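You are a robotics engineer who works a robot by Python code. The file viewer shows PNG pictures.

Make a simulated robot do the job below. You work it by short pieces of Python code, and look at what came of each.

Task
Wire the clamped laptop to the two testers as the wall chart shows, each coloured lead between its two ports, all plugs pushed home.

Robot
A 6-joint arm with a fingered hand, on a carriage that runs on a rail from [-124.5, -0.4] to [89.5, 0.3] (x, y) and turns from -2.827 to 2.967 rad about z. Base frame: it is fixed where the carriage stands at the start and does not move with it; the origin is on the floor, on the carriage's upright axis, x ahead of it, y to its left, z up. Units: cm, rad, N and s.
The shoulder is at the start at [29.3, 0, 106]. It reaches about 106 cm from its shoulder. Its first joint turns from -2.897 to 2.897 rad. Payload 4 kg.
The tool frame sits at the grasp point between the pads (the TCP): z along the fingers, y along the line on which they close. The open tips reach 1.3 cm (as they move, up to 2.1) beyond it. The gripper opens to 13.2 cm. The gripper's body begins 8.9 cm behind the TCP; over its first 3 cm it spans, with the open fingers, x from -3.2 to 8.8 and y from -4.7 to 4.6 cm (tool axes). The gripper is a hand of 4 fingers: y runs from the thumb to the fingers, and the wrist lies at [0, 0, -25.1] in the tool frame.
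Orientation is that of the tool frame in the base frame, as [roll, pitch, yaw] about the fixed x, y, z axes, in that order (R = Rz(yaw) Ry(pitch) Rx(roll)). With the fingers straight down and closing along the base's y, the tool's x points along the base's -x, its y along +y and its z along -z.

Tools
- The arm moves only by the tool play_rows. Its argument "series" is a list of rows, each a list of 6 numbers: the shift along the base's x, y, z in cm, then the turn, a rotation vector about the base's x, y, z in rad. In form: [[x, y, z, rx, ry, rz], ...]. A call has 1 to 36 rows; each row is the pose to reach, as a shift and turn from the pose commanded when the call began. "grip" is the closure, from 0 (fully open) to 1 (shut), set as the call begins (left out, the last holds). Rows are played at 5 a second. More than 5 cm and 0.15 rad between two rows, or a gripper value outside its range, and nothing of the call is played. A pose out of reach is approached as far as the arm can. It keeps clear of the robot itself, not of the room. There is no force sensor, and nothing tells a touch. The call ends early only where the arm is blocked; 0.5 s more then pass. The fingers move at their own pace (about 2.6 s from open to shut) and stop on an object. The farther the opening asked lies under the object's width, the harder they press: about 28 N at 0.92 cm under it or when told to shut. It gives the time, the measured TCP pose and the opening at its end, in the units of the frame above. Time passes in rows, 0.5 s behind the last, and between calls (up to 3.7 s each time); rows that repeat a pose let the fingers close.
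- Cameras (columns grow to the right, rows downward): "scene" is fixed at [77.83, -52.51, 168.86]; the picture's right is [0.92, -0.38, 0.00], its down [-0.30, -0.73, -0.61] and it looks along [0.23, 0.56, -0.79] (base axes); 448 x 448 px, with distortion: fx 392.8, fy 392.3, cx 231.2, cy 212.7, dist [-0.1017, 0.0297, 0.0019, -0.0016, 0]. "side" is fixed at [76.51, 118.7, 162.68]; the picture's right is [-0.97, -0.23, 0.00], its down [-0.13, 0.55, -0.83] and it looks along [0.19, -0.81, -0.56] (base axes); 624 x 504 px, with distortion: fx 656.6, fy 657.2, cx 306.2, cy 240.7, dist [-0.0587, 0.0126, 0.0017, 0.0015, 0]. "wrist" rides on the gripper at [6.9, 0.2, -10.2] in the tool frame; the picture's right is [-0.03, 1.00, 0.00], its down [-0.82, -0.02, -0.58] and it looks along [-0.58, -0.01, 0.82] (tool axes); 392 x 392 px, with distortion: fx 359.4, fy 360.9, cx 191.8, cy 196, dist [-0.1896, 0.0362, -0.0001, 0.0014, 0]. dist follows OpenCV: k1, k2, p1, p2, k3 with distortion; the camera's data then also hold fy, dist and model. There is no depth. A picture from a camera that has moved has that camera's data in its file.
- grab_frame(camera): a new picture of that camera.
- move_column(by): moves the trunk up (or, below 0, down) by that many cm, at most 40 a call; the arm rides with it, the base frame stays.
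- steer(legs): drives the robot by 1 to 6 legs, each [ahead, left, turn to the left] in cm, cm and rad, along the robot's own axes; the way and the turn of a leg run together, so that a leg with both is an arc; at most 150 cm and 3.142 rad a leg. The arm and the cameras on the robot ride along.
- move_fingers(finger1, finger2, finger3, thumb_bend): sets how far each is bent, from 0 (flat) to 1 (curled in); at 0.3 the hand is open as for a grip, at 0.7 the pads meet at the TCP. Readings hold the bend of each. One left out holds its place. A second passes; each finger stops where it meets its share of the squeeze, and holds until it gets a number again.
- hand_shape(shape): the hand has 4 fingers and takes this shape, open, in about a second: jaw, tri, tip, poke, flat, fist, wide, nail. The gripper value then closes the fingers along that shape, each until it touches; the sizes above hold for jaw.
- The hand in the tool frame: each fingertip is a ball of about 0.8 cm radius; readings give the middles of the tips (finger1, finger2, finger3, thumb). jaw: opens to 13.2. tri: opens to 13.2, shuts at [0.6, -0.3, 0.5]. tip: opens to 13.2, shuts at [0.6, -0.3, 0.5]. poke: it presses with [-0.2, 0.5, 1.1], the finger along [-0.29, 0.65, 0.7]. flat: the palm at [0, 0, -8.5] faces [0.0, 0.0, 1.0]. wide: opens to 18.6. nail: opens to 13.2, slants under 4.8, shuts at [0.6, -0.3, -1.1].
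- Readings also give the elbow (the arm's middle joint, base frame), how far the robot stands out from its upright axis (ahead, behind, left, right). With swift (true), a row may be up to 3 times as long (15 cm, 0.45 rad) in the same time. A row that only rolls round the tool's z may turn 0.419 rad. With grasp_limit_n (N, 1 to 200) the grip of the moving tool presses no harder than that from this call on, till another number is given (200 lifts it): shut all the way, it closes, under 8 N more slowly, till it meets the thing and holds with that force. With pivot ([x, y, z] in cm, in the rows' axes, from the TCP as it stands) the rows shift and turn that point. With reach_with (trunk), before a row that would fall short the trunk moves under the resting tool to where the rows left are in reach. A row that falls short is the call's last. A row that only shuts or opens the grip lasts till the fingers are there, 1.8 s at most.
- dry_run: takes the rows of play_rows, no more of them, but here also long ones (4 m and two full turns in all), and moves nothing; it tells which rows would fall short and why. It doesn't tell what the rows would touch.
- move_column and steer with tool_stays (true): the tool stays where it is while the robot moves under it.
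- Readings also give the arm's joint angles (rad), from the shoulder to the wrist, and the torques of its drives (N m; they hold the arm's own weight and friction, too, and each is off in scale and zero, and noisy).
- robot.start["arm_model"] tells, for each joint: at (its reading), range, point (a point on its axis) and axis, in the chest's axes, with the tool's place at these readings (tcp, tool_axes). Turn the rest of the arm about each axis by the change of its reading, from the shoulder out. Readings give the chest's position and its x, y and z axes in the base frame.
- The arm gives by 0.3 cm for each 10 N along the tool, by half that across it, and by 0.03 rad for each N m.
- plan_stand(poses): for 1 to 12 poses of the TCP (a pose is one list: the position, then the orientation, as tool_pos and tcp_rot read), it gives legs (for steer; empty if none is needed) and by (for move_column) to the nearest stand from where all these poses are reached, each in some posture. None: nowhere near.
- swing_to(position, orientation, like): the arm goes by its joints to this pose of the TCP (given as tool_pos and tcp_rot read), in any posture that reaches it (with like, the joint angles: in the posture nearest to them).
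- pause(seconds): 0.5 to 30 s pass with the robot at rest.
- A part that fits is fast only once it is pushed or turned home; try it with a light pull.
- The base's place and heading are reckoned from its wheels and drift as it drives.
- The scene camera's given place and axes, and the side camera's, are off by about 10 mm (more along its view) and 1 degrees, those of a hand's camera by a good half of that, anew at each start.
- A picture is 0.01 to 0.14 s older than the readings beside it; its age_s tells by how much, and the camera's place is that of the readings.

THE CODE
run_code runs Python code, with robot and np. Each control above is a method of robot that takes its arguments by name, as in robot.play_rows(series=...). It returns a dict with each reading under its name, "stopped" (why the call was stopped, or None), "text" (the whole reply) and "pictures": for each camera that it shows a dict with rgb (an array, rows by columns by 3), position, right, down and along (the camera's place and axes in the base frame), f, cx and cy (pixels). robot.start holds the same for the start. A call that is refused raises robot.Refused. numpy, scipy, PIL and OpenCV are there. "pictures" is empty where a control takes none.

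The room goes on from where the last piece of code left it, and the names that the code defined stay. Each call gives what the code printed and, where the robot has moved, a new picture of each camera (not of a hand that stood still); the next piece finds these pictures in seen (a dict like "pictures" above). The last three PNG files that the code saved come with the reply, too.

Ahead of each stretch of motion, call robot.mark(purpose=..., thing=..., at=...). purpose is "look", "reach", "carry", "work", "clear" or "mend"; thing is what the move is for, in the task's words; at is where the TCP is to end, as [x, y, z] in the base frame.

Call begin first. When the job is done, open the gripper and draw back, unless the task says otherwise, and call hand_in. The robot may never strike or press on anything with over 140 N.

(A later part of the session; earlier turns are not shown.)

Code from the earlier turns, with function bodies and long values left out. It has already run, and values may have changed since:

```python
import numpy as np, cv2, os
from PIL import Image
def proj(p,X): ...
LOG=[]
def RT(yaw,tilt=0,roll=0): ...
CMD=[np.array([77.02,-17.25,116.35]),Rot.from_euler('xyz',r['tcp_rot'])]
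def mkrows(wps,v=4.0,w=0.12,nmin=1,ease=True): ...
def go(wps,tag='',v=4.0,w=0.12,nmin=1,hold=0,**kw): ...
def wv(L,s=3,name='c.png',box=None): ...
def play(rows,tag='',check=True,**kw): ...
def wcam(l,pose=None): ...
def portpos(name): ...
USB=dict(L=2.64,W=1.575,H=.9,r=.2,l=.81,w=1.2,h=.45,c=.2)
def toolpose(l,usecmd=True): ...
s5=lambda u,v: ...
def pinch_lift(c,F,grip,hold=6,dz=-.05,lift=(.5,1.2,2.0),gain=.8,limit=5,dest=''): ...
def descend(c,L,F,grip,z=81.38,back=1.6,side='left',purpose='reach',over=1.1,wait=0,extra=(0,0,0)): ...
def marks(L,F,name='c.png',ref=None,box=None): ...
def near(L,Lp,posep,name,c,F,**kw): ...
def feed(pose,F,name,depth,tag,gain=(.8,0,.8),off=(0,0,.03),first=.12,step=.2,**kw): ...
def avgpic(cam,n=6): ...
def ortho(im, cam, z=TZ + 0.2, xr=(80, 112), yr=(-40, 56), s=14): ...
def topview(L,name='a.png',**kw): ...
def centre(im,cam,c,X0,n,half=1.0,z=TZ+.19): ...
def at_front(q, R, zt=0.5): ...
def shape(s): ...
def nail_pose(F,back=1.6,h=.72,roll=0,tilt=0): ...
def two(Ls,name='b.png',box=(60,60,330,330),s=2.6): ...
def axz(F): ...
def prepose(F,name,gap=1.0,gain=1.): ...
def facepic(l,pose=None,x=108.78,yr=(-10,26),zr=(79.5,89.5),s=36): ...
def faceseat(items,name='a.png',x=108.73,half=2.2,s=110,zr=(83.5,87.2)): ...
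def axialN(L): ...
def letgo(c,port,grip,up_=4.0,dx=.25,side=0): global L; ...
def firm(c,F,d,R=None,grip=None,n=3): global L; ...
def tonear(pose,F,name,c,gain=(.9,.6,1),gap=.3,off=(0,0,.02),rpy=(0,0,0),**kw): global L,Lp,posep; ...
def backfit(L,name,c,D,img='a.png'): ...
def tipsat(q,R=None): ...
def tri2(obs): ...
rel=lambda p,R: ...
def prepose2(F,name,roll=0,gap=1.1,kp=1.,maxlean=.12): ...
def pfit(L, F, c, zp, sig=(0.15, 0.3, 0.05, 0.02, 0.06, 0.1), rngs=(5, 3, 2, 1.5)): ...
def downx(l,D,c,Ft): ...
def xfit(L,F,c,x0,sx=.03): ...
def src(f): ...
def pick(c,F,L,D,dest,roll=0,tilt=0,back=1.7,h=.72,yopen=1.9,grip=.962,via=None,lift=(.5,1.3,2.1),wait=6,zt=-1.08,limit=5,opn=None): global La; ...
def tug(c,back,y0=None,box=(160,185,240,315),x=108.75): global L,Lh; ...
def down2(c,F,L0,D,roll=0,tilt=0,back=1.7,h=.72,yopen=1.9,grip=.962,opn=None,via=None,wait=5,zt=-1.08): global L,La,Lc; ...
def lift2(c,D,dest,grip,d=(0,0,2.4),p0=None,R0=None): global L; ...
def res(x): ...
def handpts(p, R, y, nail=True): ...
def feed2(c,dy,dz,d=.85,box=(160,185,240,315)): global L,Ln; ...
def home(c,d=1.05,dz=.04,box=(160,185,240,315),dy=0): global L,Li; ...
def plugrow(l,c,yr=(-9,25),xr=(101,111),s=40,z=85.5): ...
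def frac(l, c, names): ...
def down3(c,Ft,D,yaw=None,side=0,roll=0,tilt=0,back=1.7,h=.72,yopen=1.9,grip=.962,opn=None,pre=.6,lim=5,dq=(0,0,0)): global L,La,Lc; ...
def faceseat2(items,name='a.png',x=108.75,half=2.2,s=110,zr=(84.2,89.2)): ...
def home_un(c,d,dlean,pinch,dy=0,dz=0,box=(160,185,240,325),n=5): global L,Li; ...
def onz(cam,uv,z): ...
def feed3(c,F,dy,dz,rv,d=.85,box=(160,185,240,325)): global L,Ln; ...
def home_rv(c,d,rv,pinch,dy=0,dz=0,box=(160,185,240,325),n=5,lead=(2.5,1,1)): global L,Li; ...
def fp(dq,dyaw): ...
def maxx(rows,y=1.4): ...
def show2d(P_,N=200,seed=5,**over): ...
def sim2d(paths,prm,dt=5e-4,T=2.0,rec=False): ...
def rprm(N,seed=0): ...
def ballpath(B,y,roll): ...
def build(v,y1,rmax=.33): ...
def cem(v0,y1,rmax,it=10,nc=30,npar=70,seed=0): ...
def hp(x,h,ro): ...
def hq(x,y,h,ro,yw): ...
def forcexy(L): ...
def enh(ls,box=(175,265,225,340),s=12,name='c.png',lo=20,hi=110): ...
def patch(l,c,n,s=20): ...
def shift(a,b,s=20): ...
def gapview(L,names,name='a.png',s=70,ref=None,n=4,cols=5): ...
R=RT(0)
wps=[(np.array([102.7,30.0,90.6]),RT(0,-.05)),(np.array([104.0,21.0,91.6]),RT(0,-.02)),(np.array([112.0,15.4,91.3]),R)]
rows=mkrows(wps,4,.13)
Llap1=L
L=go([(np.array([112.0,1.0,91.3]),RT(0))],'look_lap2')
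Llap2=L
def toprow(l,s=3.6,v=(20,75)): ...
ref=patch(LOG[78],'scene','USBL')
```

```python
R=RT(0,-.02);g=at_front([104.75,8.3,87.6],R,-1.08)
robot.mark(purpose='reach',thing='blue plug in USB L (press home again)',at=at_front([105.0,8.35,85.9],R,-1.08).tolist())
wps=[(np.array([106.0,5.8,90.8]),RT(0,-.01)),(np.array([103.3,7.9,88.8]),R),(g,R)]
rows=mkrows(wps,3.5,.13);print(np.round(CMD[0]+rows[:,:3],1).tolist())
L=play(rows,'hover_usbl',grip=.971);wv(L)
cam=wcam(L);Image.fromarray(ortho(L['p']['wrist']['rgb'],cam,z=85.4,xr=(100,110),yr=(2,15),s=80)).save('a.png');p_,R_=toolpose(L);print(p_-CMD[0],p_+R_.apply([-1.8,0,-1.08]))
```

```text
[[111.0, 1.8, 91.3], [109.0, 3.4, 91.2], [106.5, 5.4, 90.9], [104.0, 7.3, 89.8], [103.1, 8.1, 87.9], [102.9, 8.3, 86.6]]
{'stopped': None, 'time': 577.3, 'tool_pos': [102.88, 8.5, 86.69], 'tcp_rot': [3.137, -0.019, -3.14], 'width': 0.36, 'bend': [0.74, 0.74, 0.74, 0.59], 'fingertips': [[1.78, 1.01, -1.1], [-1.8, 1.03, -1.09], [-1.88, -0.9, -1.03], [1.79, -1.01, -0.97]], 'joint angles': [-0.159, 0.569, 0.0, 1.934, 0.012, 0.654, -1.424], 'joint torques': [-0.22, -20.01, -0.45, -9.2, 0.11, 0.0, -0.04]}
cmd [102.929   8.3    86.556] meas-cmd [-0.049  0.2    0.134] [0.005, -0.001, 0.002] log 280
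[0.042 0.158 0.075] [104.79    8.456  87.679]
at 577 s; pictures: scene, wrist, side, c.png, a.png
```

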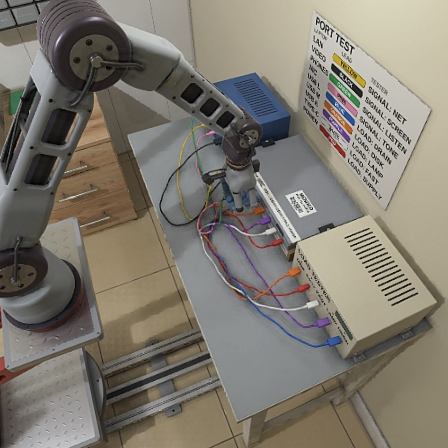

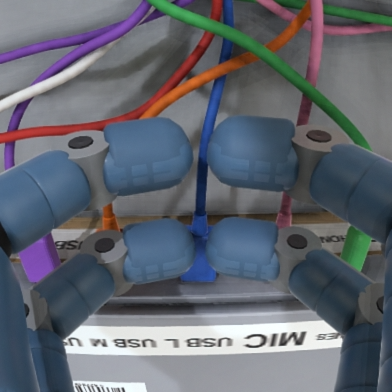

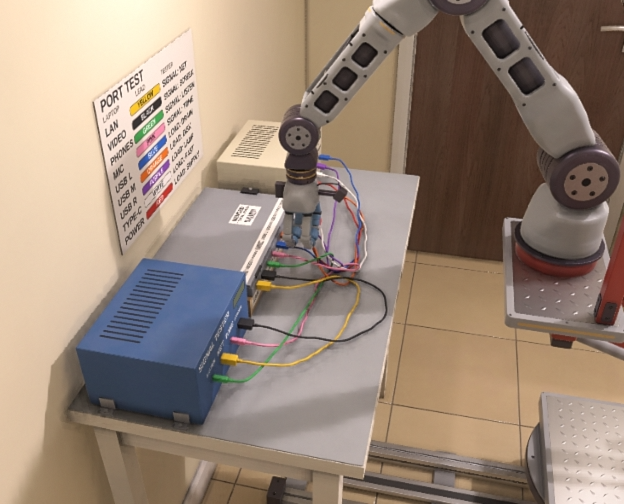

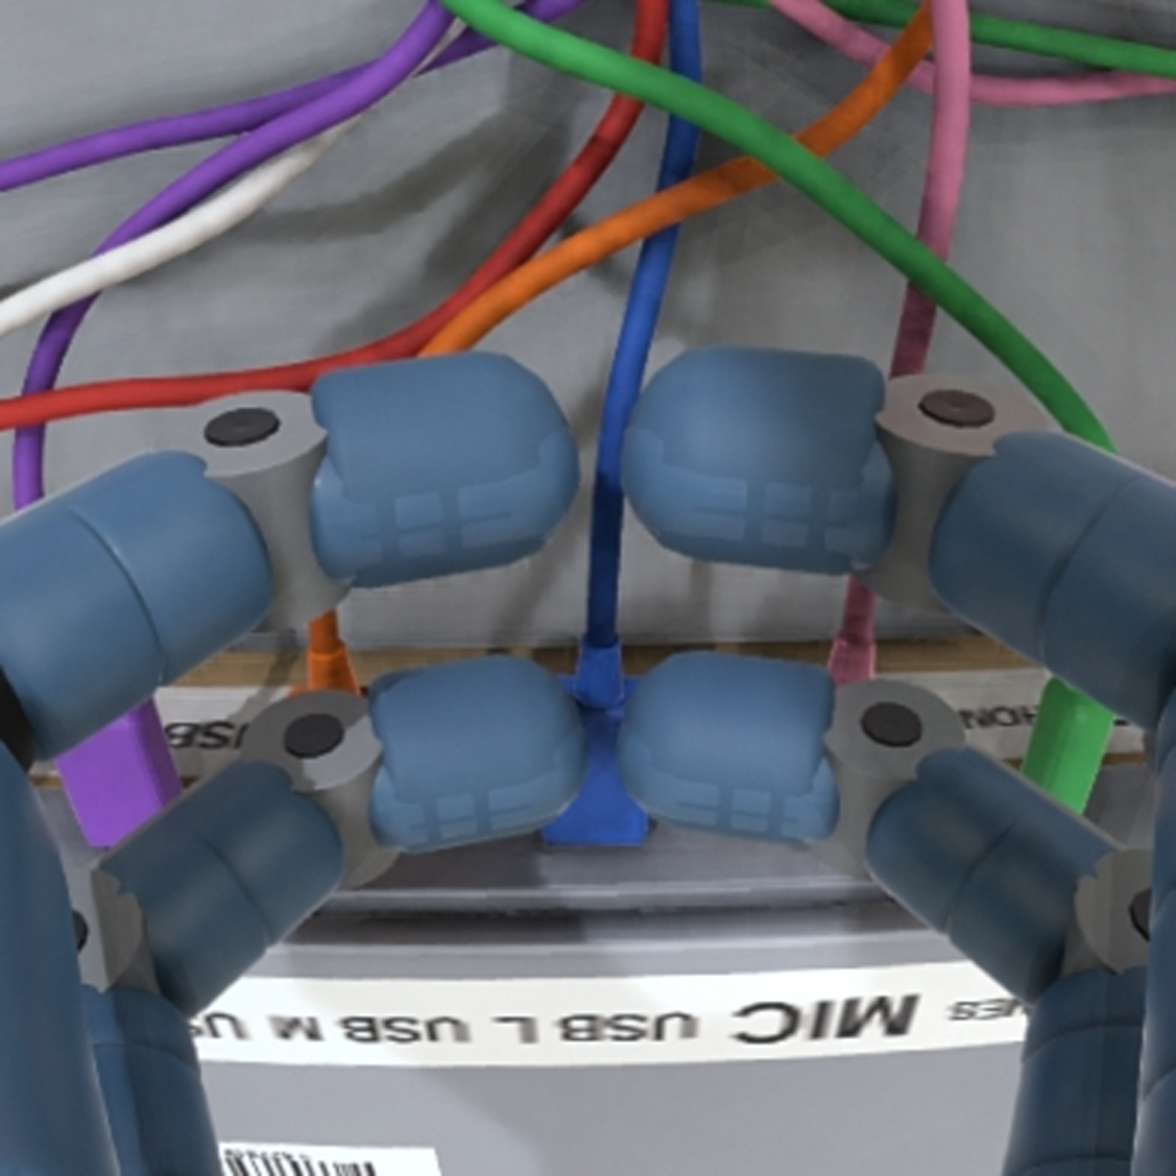

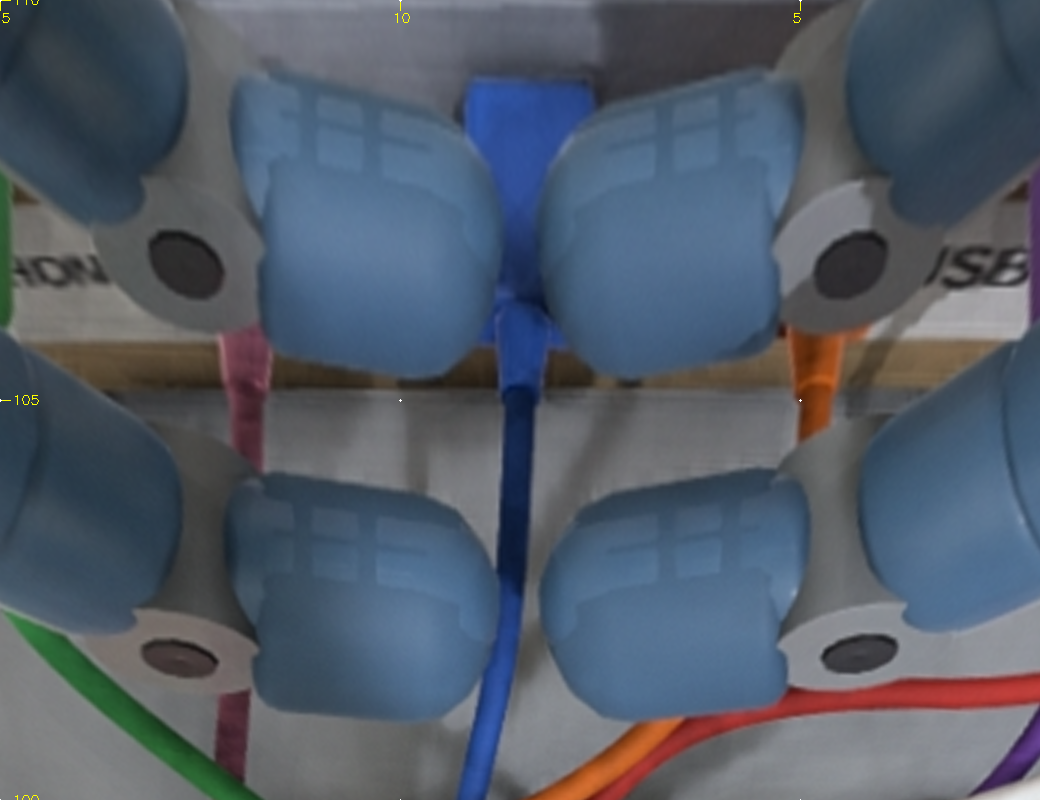

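```python
Lq=L;R=CMD[1]
robot.mark(purpose='work',thing='blue plug in USB L (press home again)',at=at_front([105.4,8.4,86.0],R,-1.08).tolist())
rows=[np.r_[at_front(q,R,-1.08)-CMD[0],0,0,0] for q in [(104.78,8.3,86.6),(104.9,8.3,85.9),(105.25,8.29,85.83),(105.68,8.28,85.95),(106.1,8.27,86.06)]]
L=play(rows,'press_usbl');p_,R_=toolpose(L);print(forcexy(L),p_+R_.apply([-1.8,0,-1.08]));faceseat2([(Lq,8.35),(L,8.35),(93,4.75)],name='b.png',x=108.73,zr=(84.4,88.4));wv(L)
```

```text
{'stopped': None, 'time': 578.8, 'tool_pos': [103.73, 8.34, 85.01], 'tcp_rot': [3.135, -0.024, -3.139], 'width': 0.39, 'bend': [0.74, 0.74, 0.73, 0.59], 'fingertips': [[1.78, 1.01, -1.1], [-1.79, 0.84, -1.08], [-1.75, -1.11, -1.07], [1.79, -1.01, -0.97]], 'joint angles': [-0.154, 0.613, 0.0, 1.909, 0.014, 0.642, -1.429], 'joint torques': [1.23, -22.17, -0.03, -18.71, -0.17, -2.94, -0.09]}
cmd [104.279   8.27   85.016] meas-cmd [-0.549  0.07  -0.006] [0.007, 0.004, 0.002] log 281
[11.7 -0.6] [105.547   8.315  86.029]
at 579 s; pictures: scene, wrist, side, b.png, c.png
```

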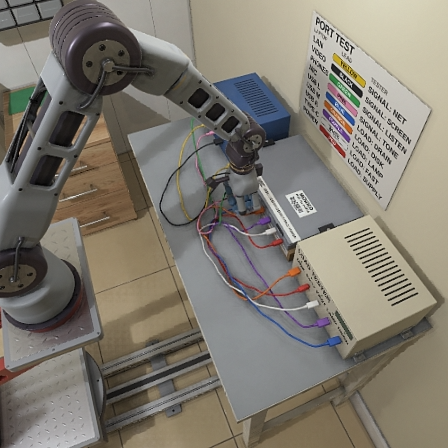

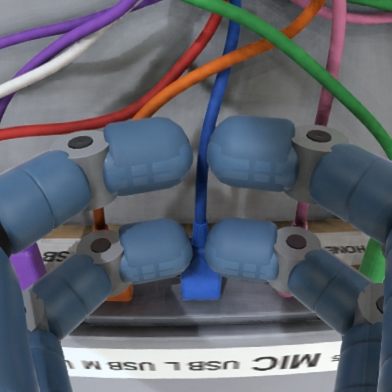

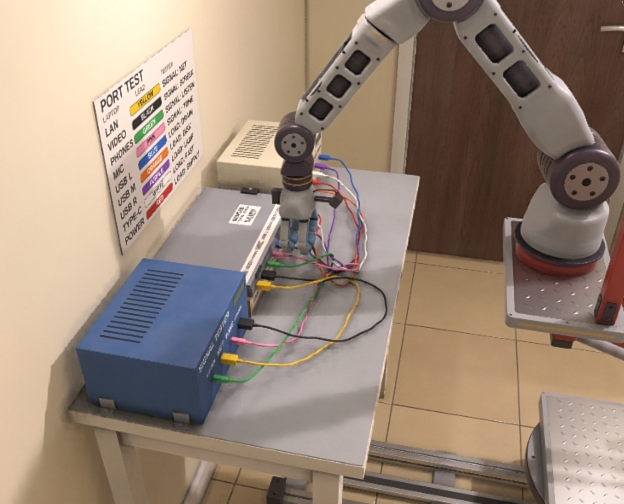

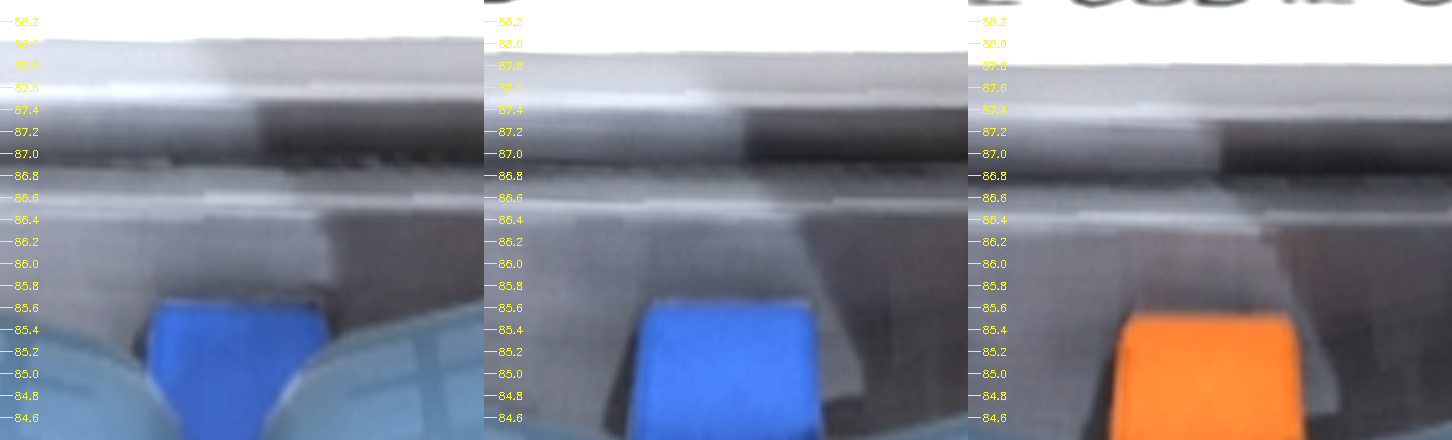

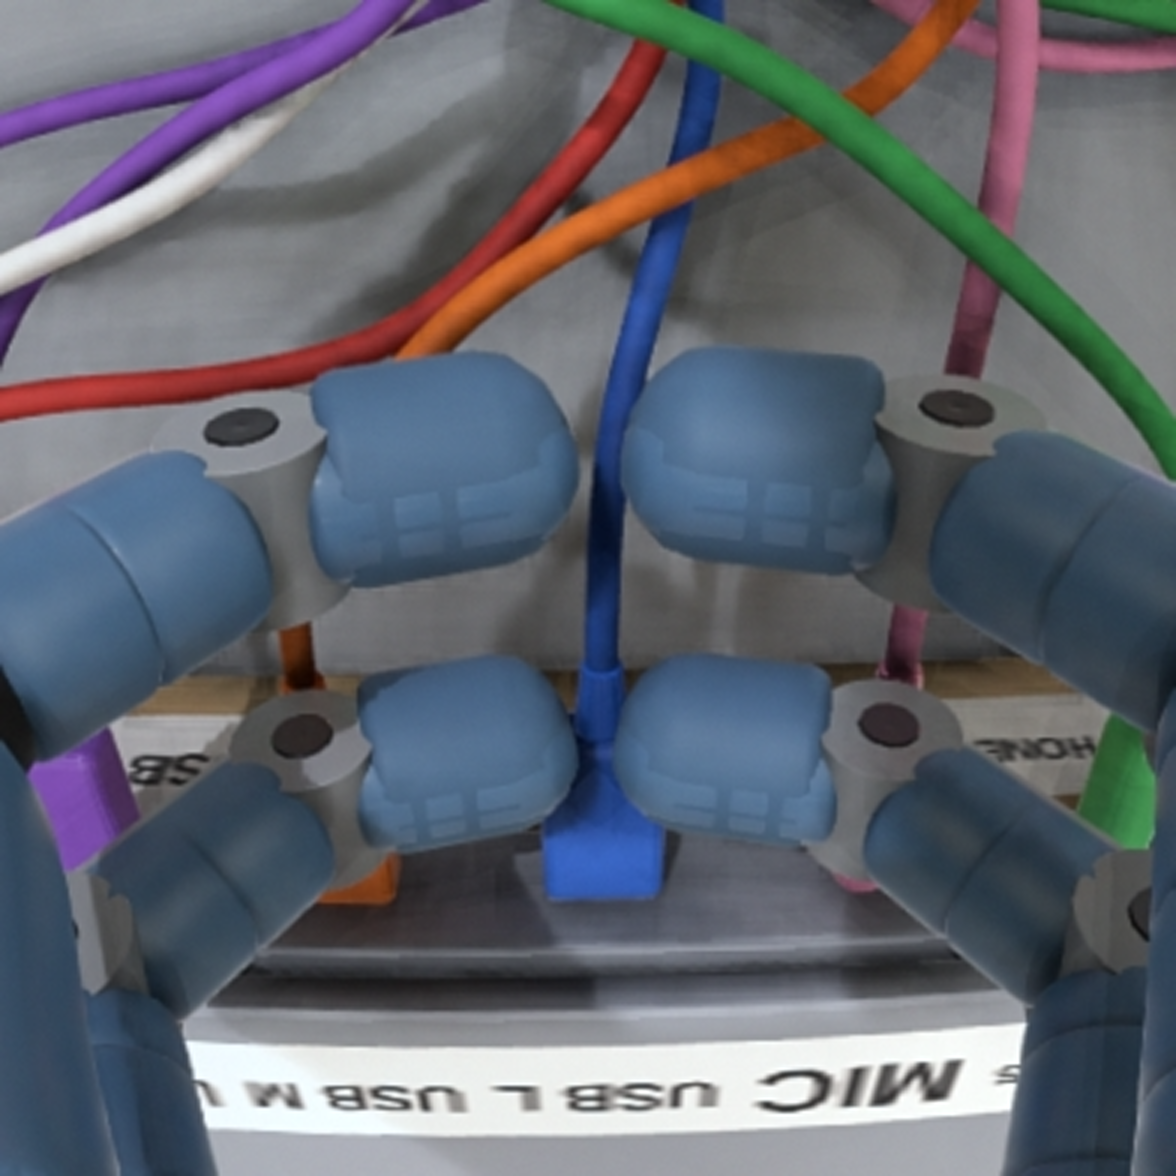

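```python
Lh=L;R=CMD[1]
robot.mark(purpose='clear',thing='blue plug in USB L',at=at_front([105.6,8.3,90.5],R,-1.08).tolist())
rows=[np.r_[at_front(q,R,-1.08)-CMD[0],0,0,0] for q in [(105.45,8.28,86.05),(104.95,8.28,86.15),(104.8,8.28,87.2),(105.1,8.28,89.0),(105.6,8.28,90.5)]]
L=play(rows,'off_usbl');L['avg']=avgpic('wrist',3);faceseat2([(Lq,8.35),(Lh,8.35),(L,8.35)],name='b.png',x=108.73,zr=(84.4,88.4));wv(L)
```

```text
{'stopped': None, 'time': 580.2, 'tool_pos': [103.67, 8.37, 89.51], 'tcp_rot': [3.137, -0.019, -3.139], 'width': 0.41, 'bend': [0.74, 0.74, 0.74, 0.59], 'fingertips': [[1.78, 1.01, -1.1], [-1.81, 1.0, -1.1], [-1.83, -1.02, -1.11], [1.79, -1.01, -0.97]], 'joint angles': [-0.155, 0.532, 0.0, 1.895, 0.012, 0.73, -1.426], 'joint torques': [-0.51, -19.08, -0.2, -10.21, 0.03, 0.03, 0.08]}
cmd [103.779   8.28   89.456] meas-cmd [-0.109  0.09   0.054] [0.005, -0.001, 0.003] log 282
at 580 s; pictures: scene, wrist, side, b.png, c.png
```

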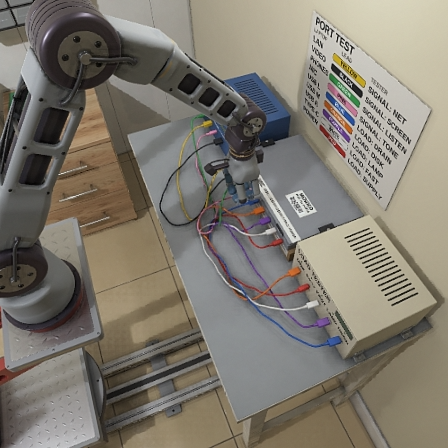

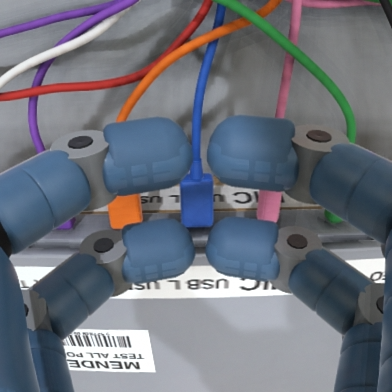

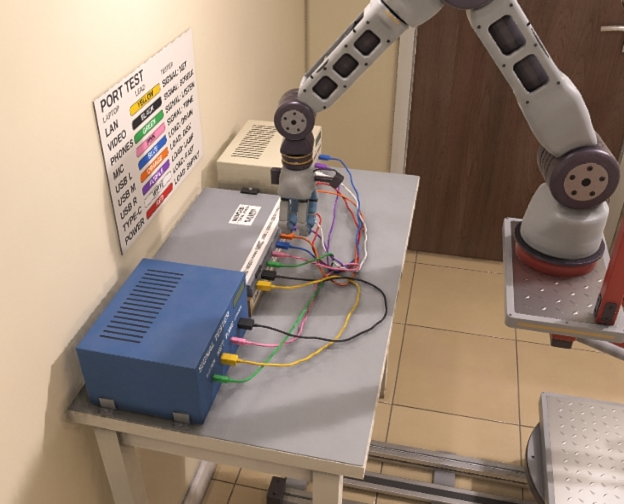

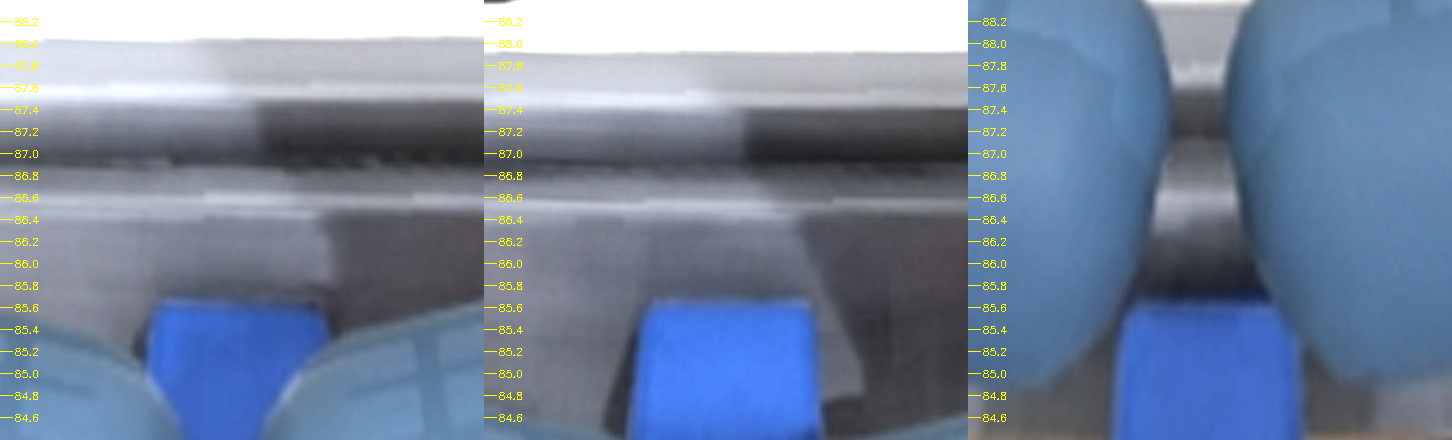

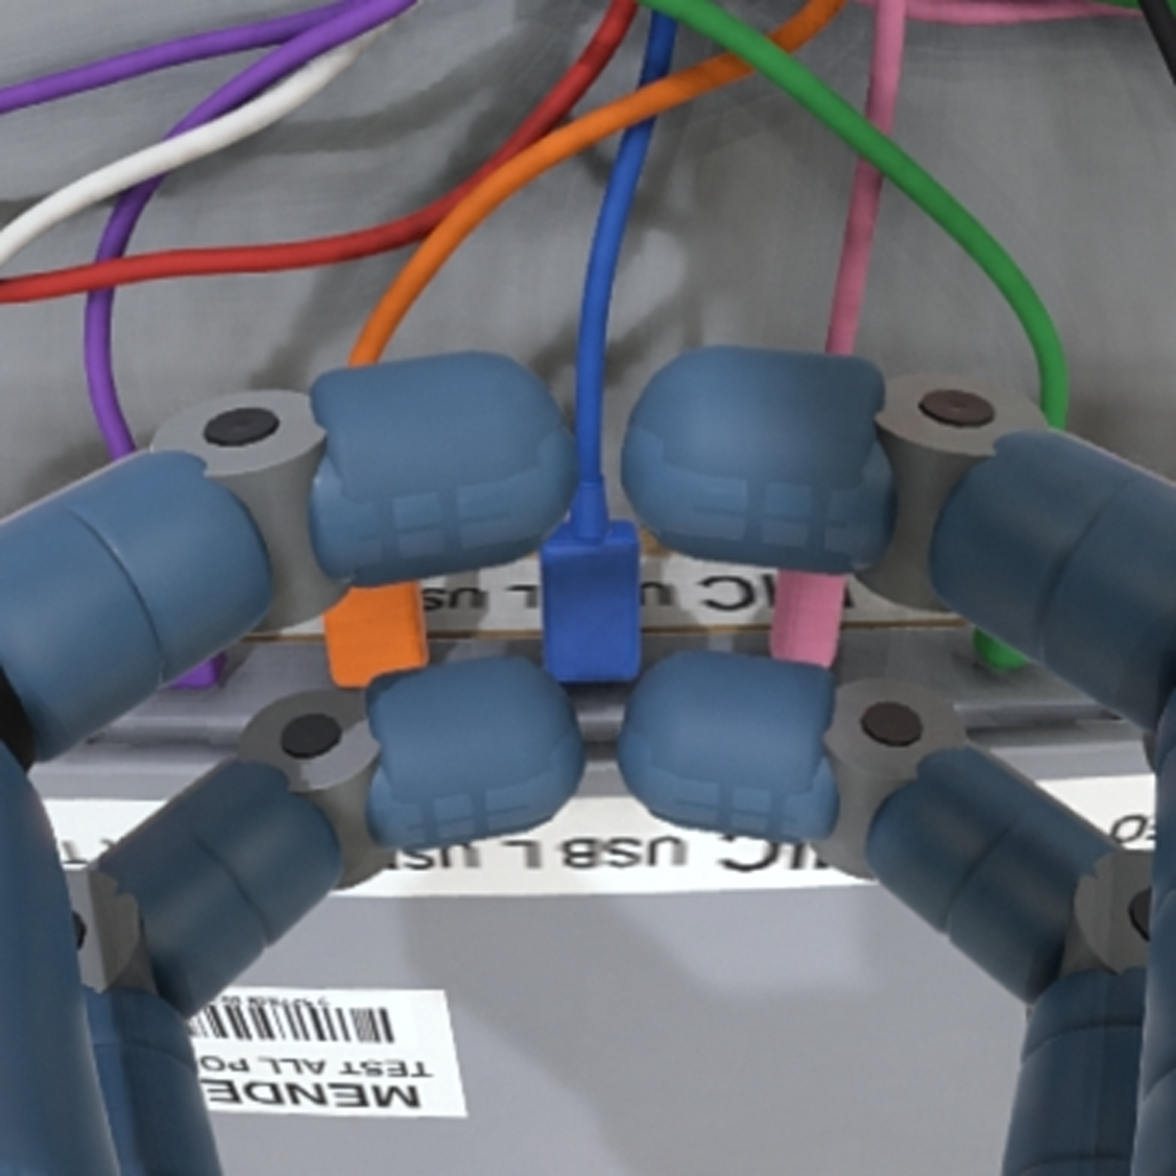

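```python
def facerow(l,y0,y1,x=108.73,zr=(84.8,86.8),s=100,im=None):
    cam=wcam(l);ys=np.arange(y1,y0,-1/s);zs=np.arange(zr[1],zr[0],-1/(1.6*s));Y,Z=np.meshgrid(ys,zs)
    uv=proj(cam,np.stack([np.full(Y.size,x),Y.ravel(),Z.ravel()],1)).astype(np.float32).reshape(*Y.shape,2)
    t=np.clip(cv2.remap(l.get('avg',l['p']['wrist']['rgb']),uv[...,0],uv[...,1],cv2.INTER_CUBIC)*1.3,0,255).astype(np.uint8)
    for z in np.arange(zr[0]+.2,zr[1],.2):
        v=int((zr[1]-z)*s*1.6);cv2.putText(t,'%.1f'%z,(14,v+4),0,.35,(255,255,0),1)
        for u in range(0,t.shape[1],50): cv2.line(t,(u,v),(u+4,v),(255,255,0),1)
    return t
Image.fromarray(np.vstack([facerow(LOG[i],-.3,13.7) for i in(280,281,282)])).save('a.png')
```

```text
at 580 s; pictures: a.png
```

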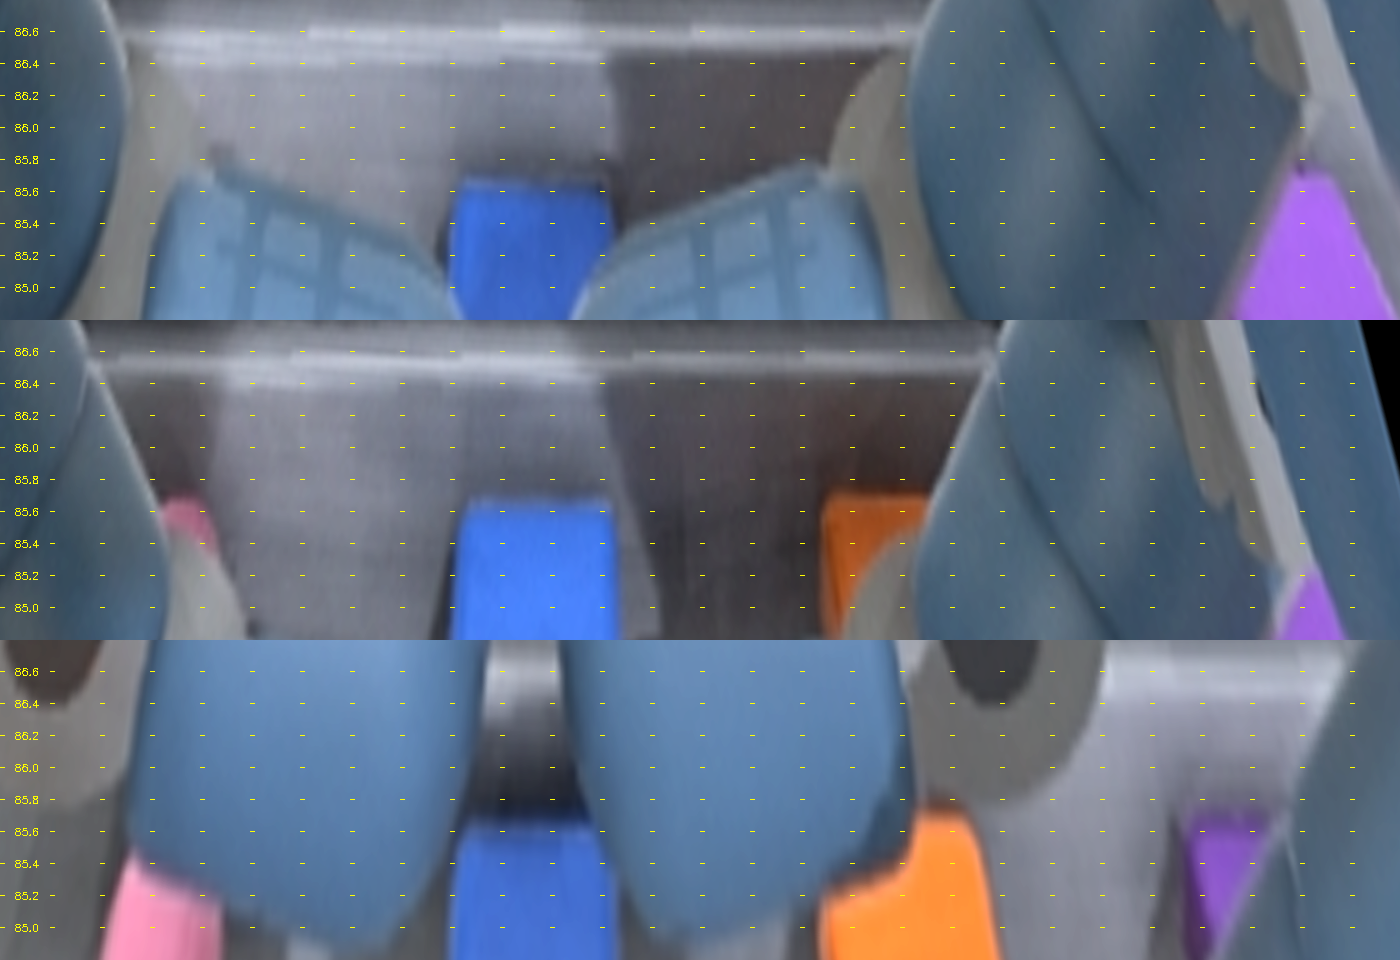

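```python
R=RT(0)
robot.mark(purpose='look',thing='plugs in the load tester: are all pushed home',at=[111.4,-24.4,96.0])
wps=[(np.array([105.8,-1.0,94.6]),R),(np.array([111.4,-24.4,96.0]),R)]
rows=mkrows(wps,4.3,.13);print(np.round(CMD[0]+rows[:,:3],1).tolist())
L=play(rows,'look_load');Lload=L
gapview(L,['DISK','SUPPLY','FAST','LAMP','DRAIN'],s=76)
Image.fromarray(toprow(L,v=(10,70))).save('b.png');wv(L)
```

```text
[[104.0, 7.1, 90.3], [104.5, 4.7, 92.1], [105.3, 1.4, 93.9], [106.0, -1.9, 94.7], [106.8, -5.4, 95.1], [107.6, -8.9, 95.4], [108.5, -12.5, 95.7], [109.4, -16.2, 95.8], [110.3, -19.9, 96.0], [111.0, -22.9, 96.0], [111.4, -24.4, 96.0]]
{'stopped': None, 'time': 582.9, 'tool_pos': [111.44, -24.35, 95.93], 'tcp_rot': [3.141, 0.003, -3.139], 'width': 0.36, 'bend': [0.74, 0.74, 0.74, 0.59], 'fingertips': [[1.78, 1.01, -1.1], [-1.81, 1.0, -1.1], [-1.83, -1.02, -1.11], [1.79, -1.01, -0.97]], 'joint angles': [0.393, 0.672, 0.0, 1.428, 0.002, 1.042, -1.967], 'joint torques': [0.16, -23.54, -0.25, -11.63, -0.02, -0.14, 0.04]}
cmd [111.4 -24.4  96. ] meas-cmd [ 0.04  0.05 -0.07] [0.001, -0.003, 0.003] log 283
at 583 s; pictures: scene, wrist, side, a.png, b.png, c.png
```

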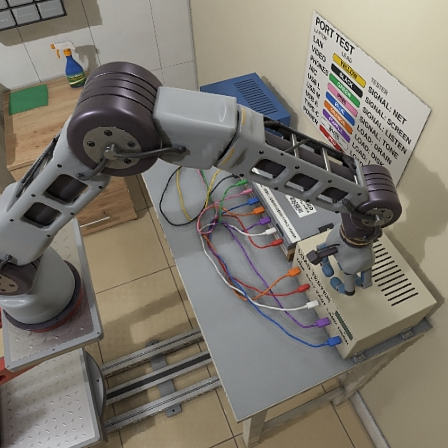

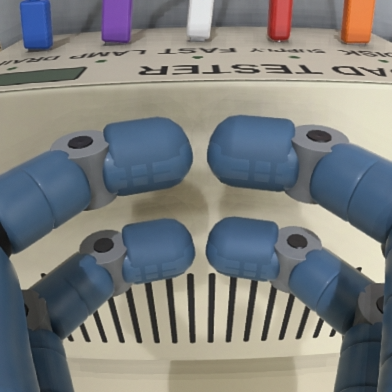

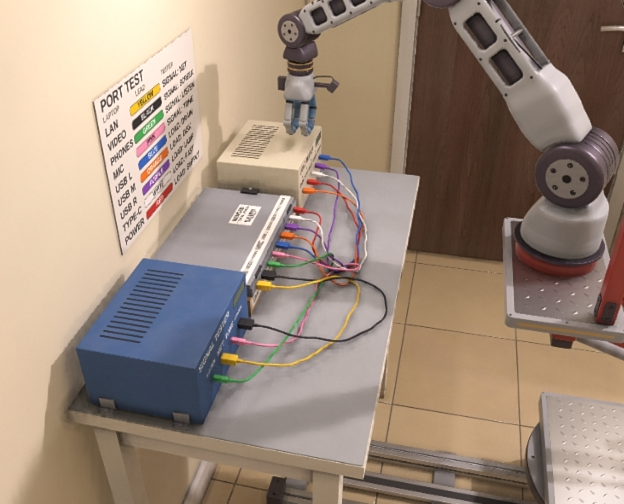

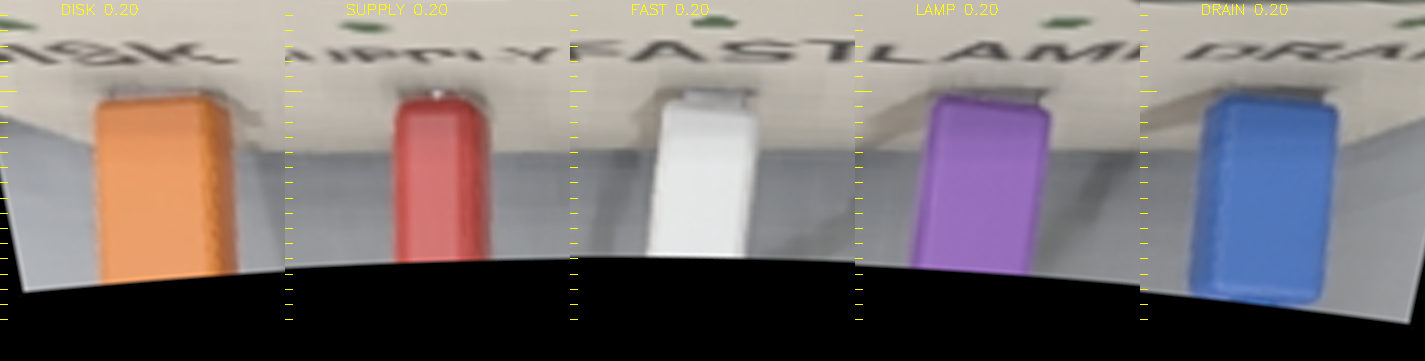

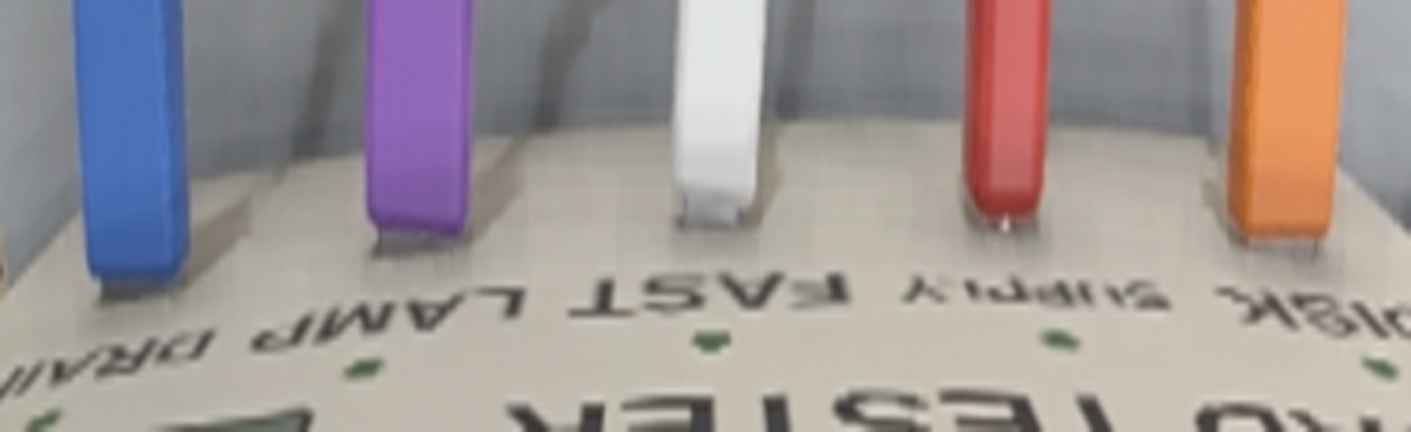

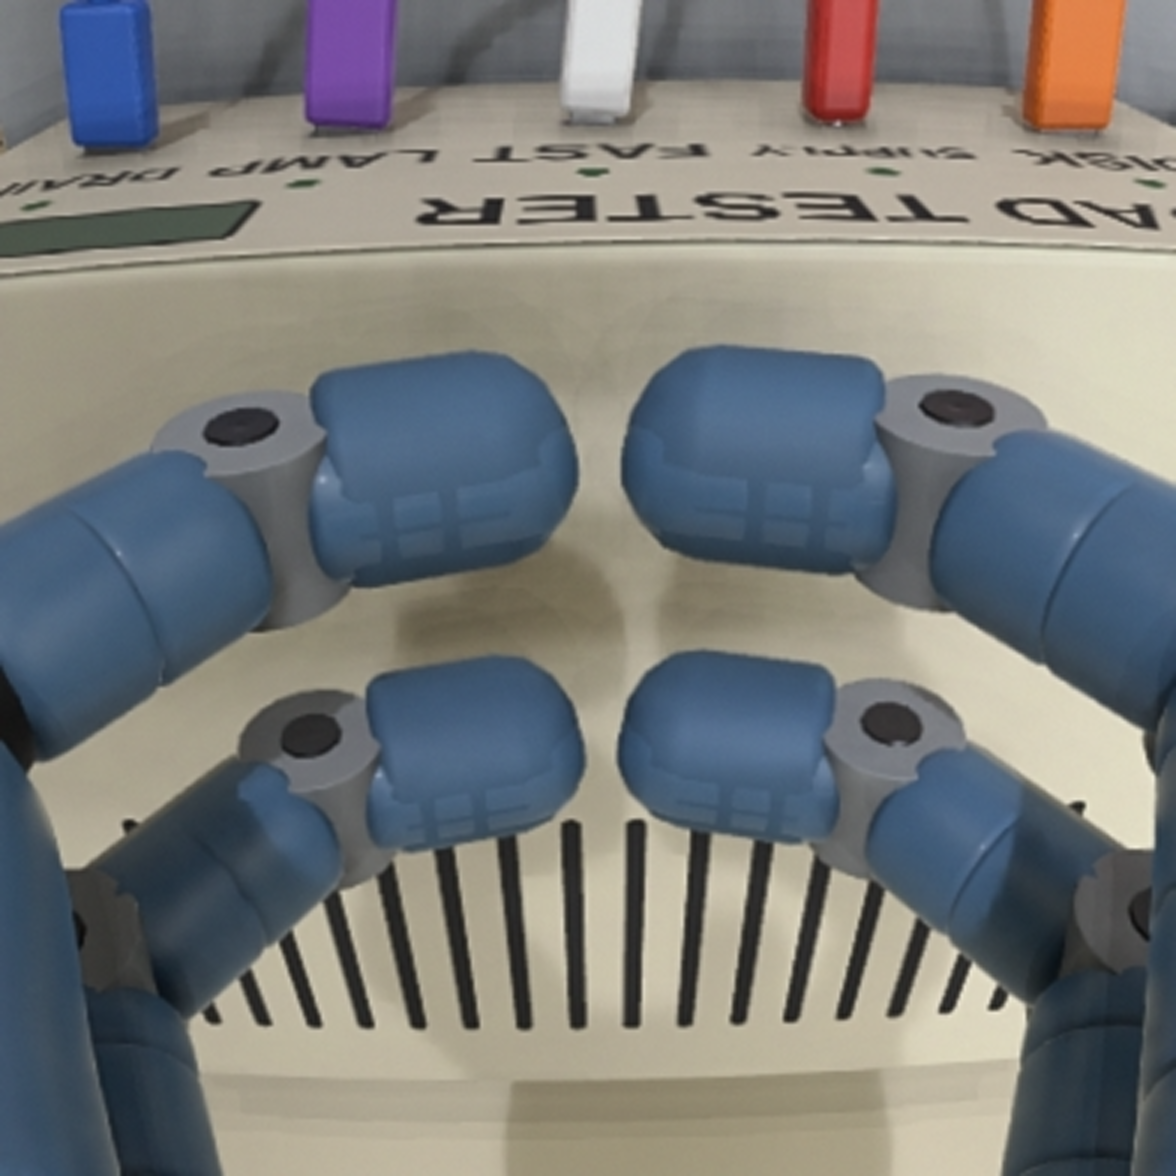

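```python
RP=RT(0,-.08)
def hoverto(name,y,wps=(),z=87.4,x=104.65,**kw):
    global L
    robot.mark(purpose='reach',thing='plug in %s (press home again)'%name,at=at_front([104.9,y,85.6],RP,-1.08).tolist())
    rows=mkrows(list(wps)+[(at_front([x,y,z],RP,-1.08),RP)],3.5,.13);print(maxx(rows,1.0))
    L=play(rows,'hover_'+name.lower(),**kw);showtop(L,y)
def showtop(L,y,name='a.png'):
    p_,R_=toolpose(L);print('tips',p_+R_.apply([-1.8,0,-1.08]))
    t=ortho(L['p']['wrist']['rgb'],wcam(L),z=85.2,xr=(99,110),yr=(y-7,y+7),s=80).copy()
    u=int(round((y+7-(p_+R_.apply([-1.8,0,-1.08]))[1])*80));cv2.line(t,(u,250),(u,500),(0,255,255),1);Image.fromarray(t).save(name)
hoverto('DRAIN',-33.2,[(np.array([105.6,-30.0,95.2]),RT(0,-.03)),(np.array([103.1,-32.6,91.3]),RT(0,-.07))])
topview(L,'b.png',s=45,yr=(-38,-10),xr=(96,110),z=85.0)
```

```text
[  0.    0.    0.    0.  105.3 104.9 105.  104.9]
{'stopped': None, 'time': 584.9, 'tool_pos': [102.8, -33.32, 86.46], 'tcp_rot': [3.139, -0.072, -3.14], 'width': 0.36, 'bend': [0.74, 0.74, 0.74, 0.59], 'fingertips': [[1.78, 1.01, -1.1], [-1.81, 1.0, -1.1], [-1.83, -1.02, -1.11], [1.79, -1.01, -0.97]], 'joint angles': [0.567, 0.75, 0.0, 1.571, -0.047, 0.883, -2.108], 'joint torques': [-0.6, -24.08, 0.01, -10.24, -0.1, -0.04, 0.06]}
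cmd [102.769 -33.2    86.467] meas-cmd [ 0.031 -0.12  -0.007] [0.003, -0.008, 0.001] log 284
tips [104.67  -33.215  87.438]
at 585 s; pictures: scene, wrist, side, a.png, b.png
```

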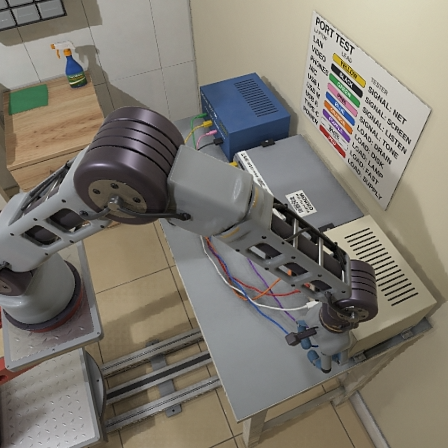

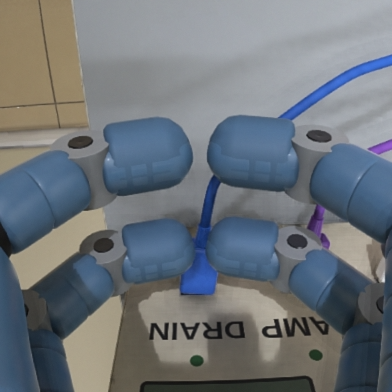

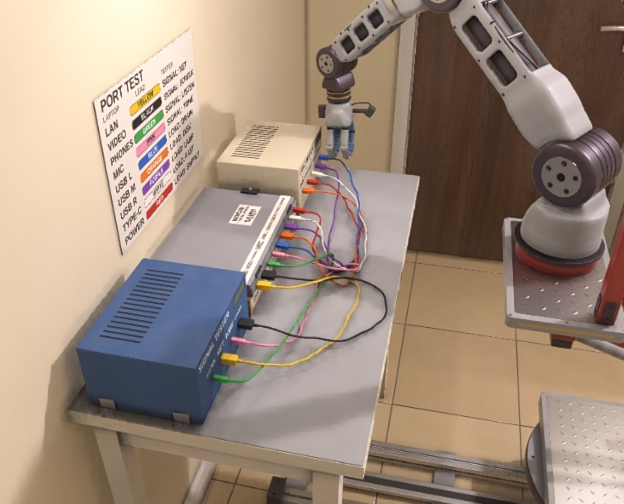

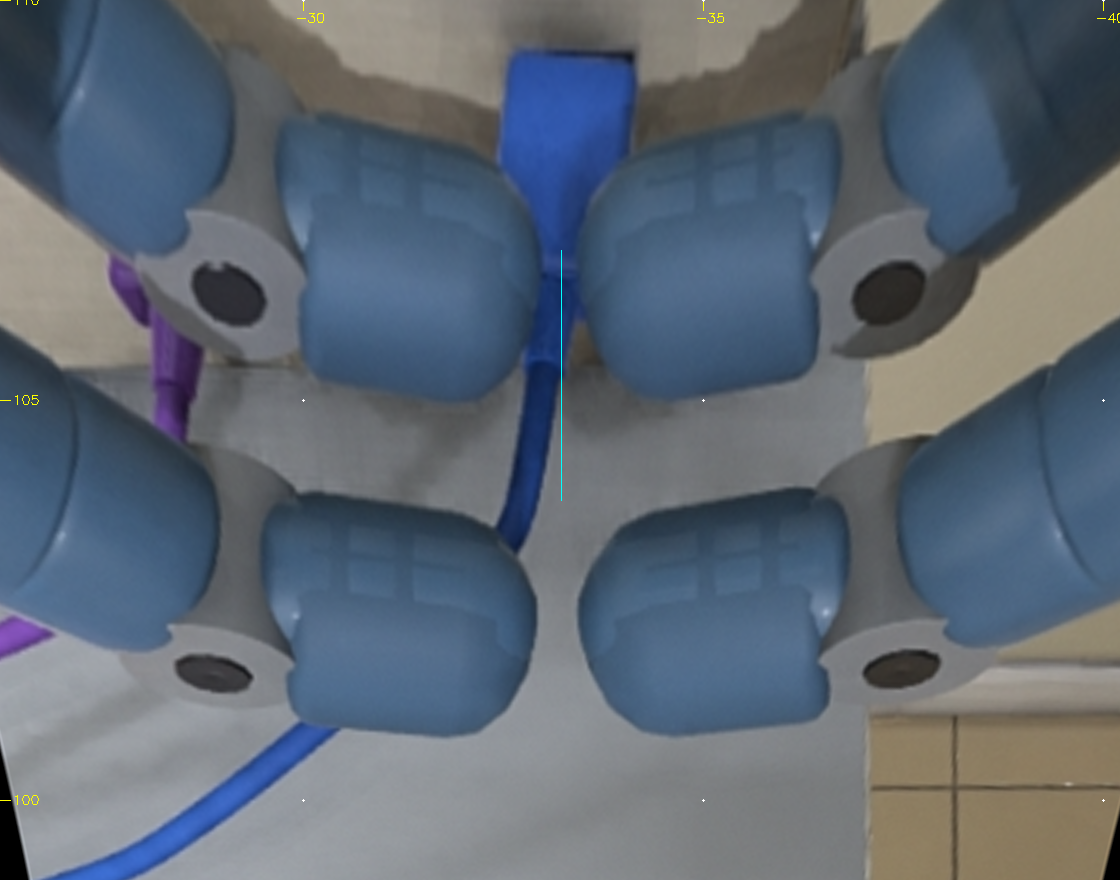

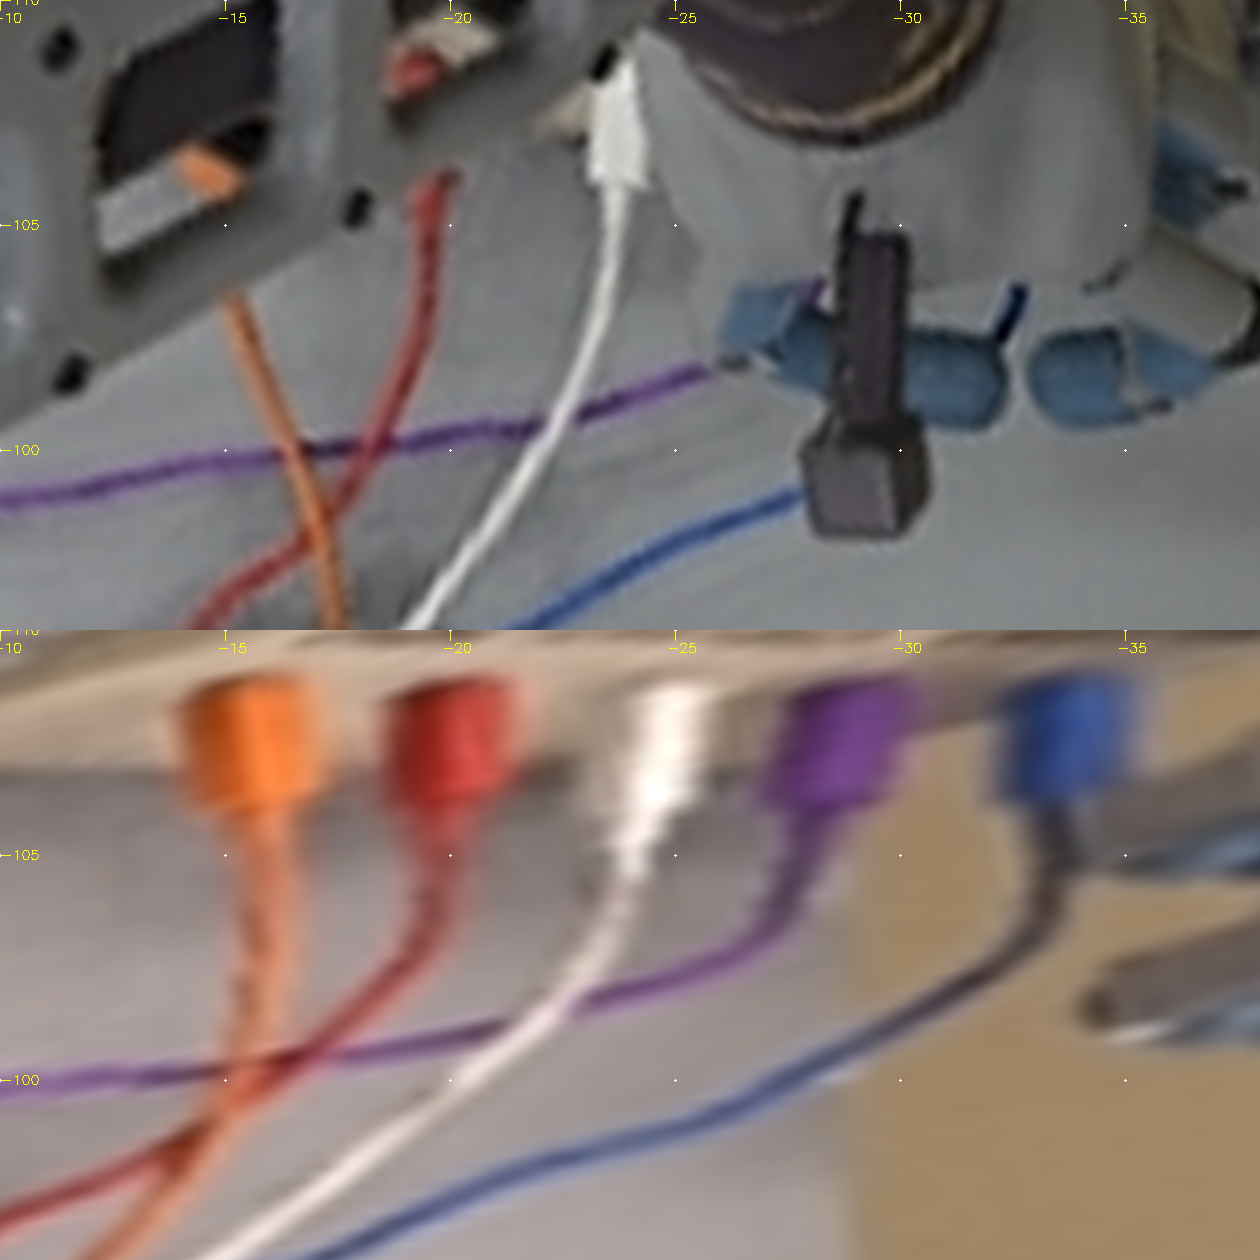

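```python
def pressat(name,y_in,y_end,xe=106.05,z=85.6,ze=85.68,thing=None):
    global L,Lq
    Lq=L;R=CMD[1];y0=portpos(name)[0][1]
    robot.mark(purpose='work',thing='plug in %s (press home again)'%name,at=at_front([105.4,y0,z],R,-1.08).tolist())
    dy=y_end-y_in;Q=[(104.7,y_in,86.5),(104.82,y_in,z+.12),(105.15,y_in+.4*dy,z),(105.5,y_in+.85*dy,z),(105.8,y_end,(z+ze)/2),(xe,y_end,ze)]
    L=play([np.r_[at_front(q,R,-1.08)-CMD[0],0,0,0] for q in Q],'press_'+name.lower());p_,R_=toolpose(L);print(forcexy(L),p_+R_.apply([-1.8,0,-1.08]))
    faceseat2([(Lq,y0),(L,y0)],name='b.png',x=108.75,zr=(84.4,88.4));showtop(L,y0)
pressat('DRAIN',-33.02,-33.52)
```

```text
{'stopped': None, 'time': 586.4, 'tool_pos': [103.67, -33.39, 84.78], 'tcp_rot': [3.136, -0.074, -3.139], 'width': 0.47, 'bend': [0.74, 0.73, 0.74, 0.59], 'fingertips': [[1.78, 1.01, -1.1], [-1.83, 1.1, -1.08], [-1.83, -1.02, -1.11], [1.79, -1.01, -0.97]], 'joint angles': [0.562, 0.798, 0.0, 1.534, -0.045, 0.874, -2.105], 'joint torques': [-4.48, -26.0, -0.33, -17.73, 1.11, -2.43, -0.02]}
cmd [104.169 -33.52   84.747] meas-cmd [-0.499  0.13   0.033] [0.006, -0.006, 0.002] log 285
[11.9  1.1] [105.611 -33.417  85.628]
tips [105.611 -33.417  85.628]
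at 586 s; pictures: scene, wrist, side, b.png, a.png
```

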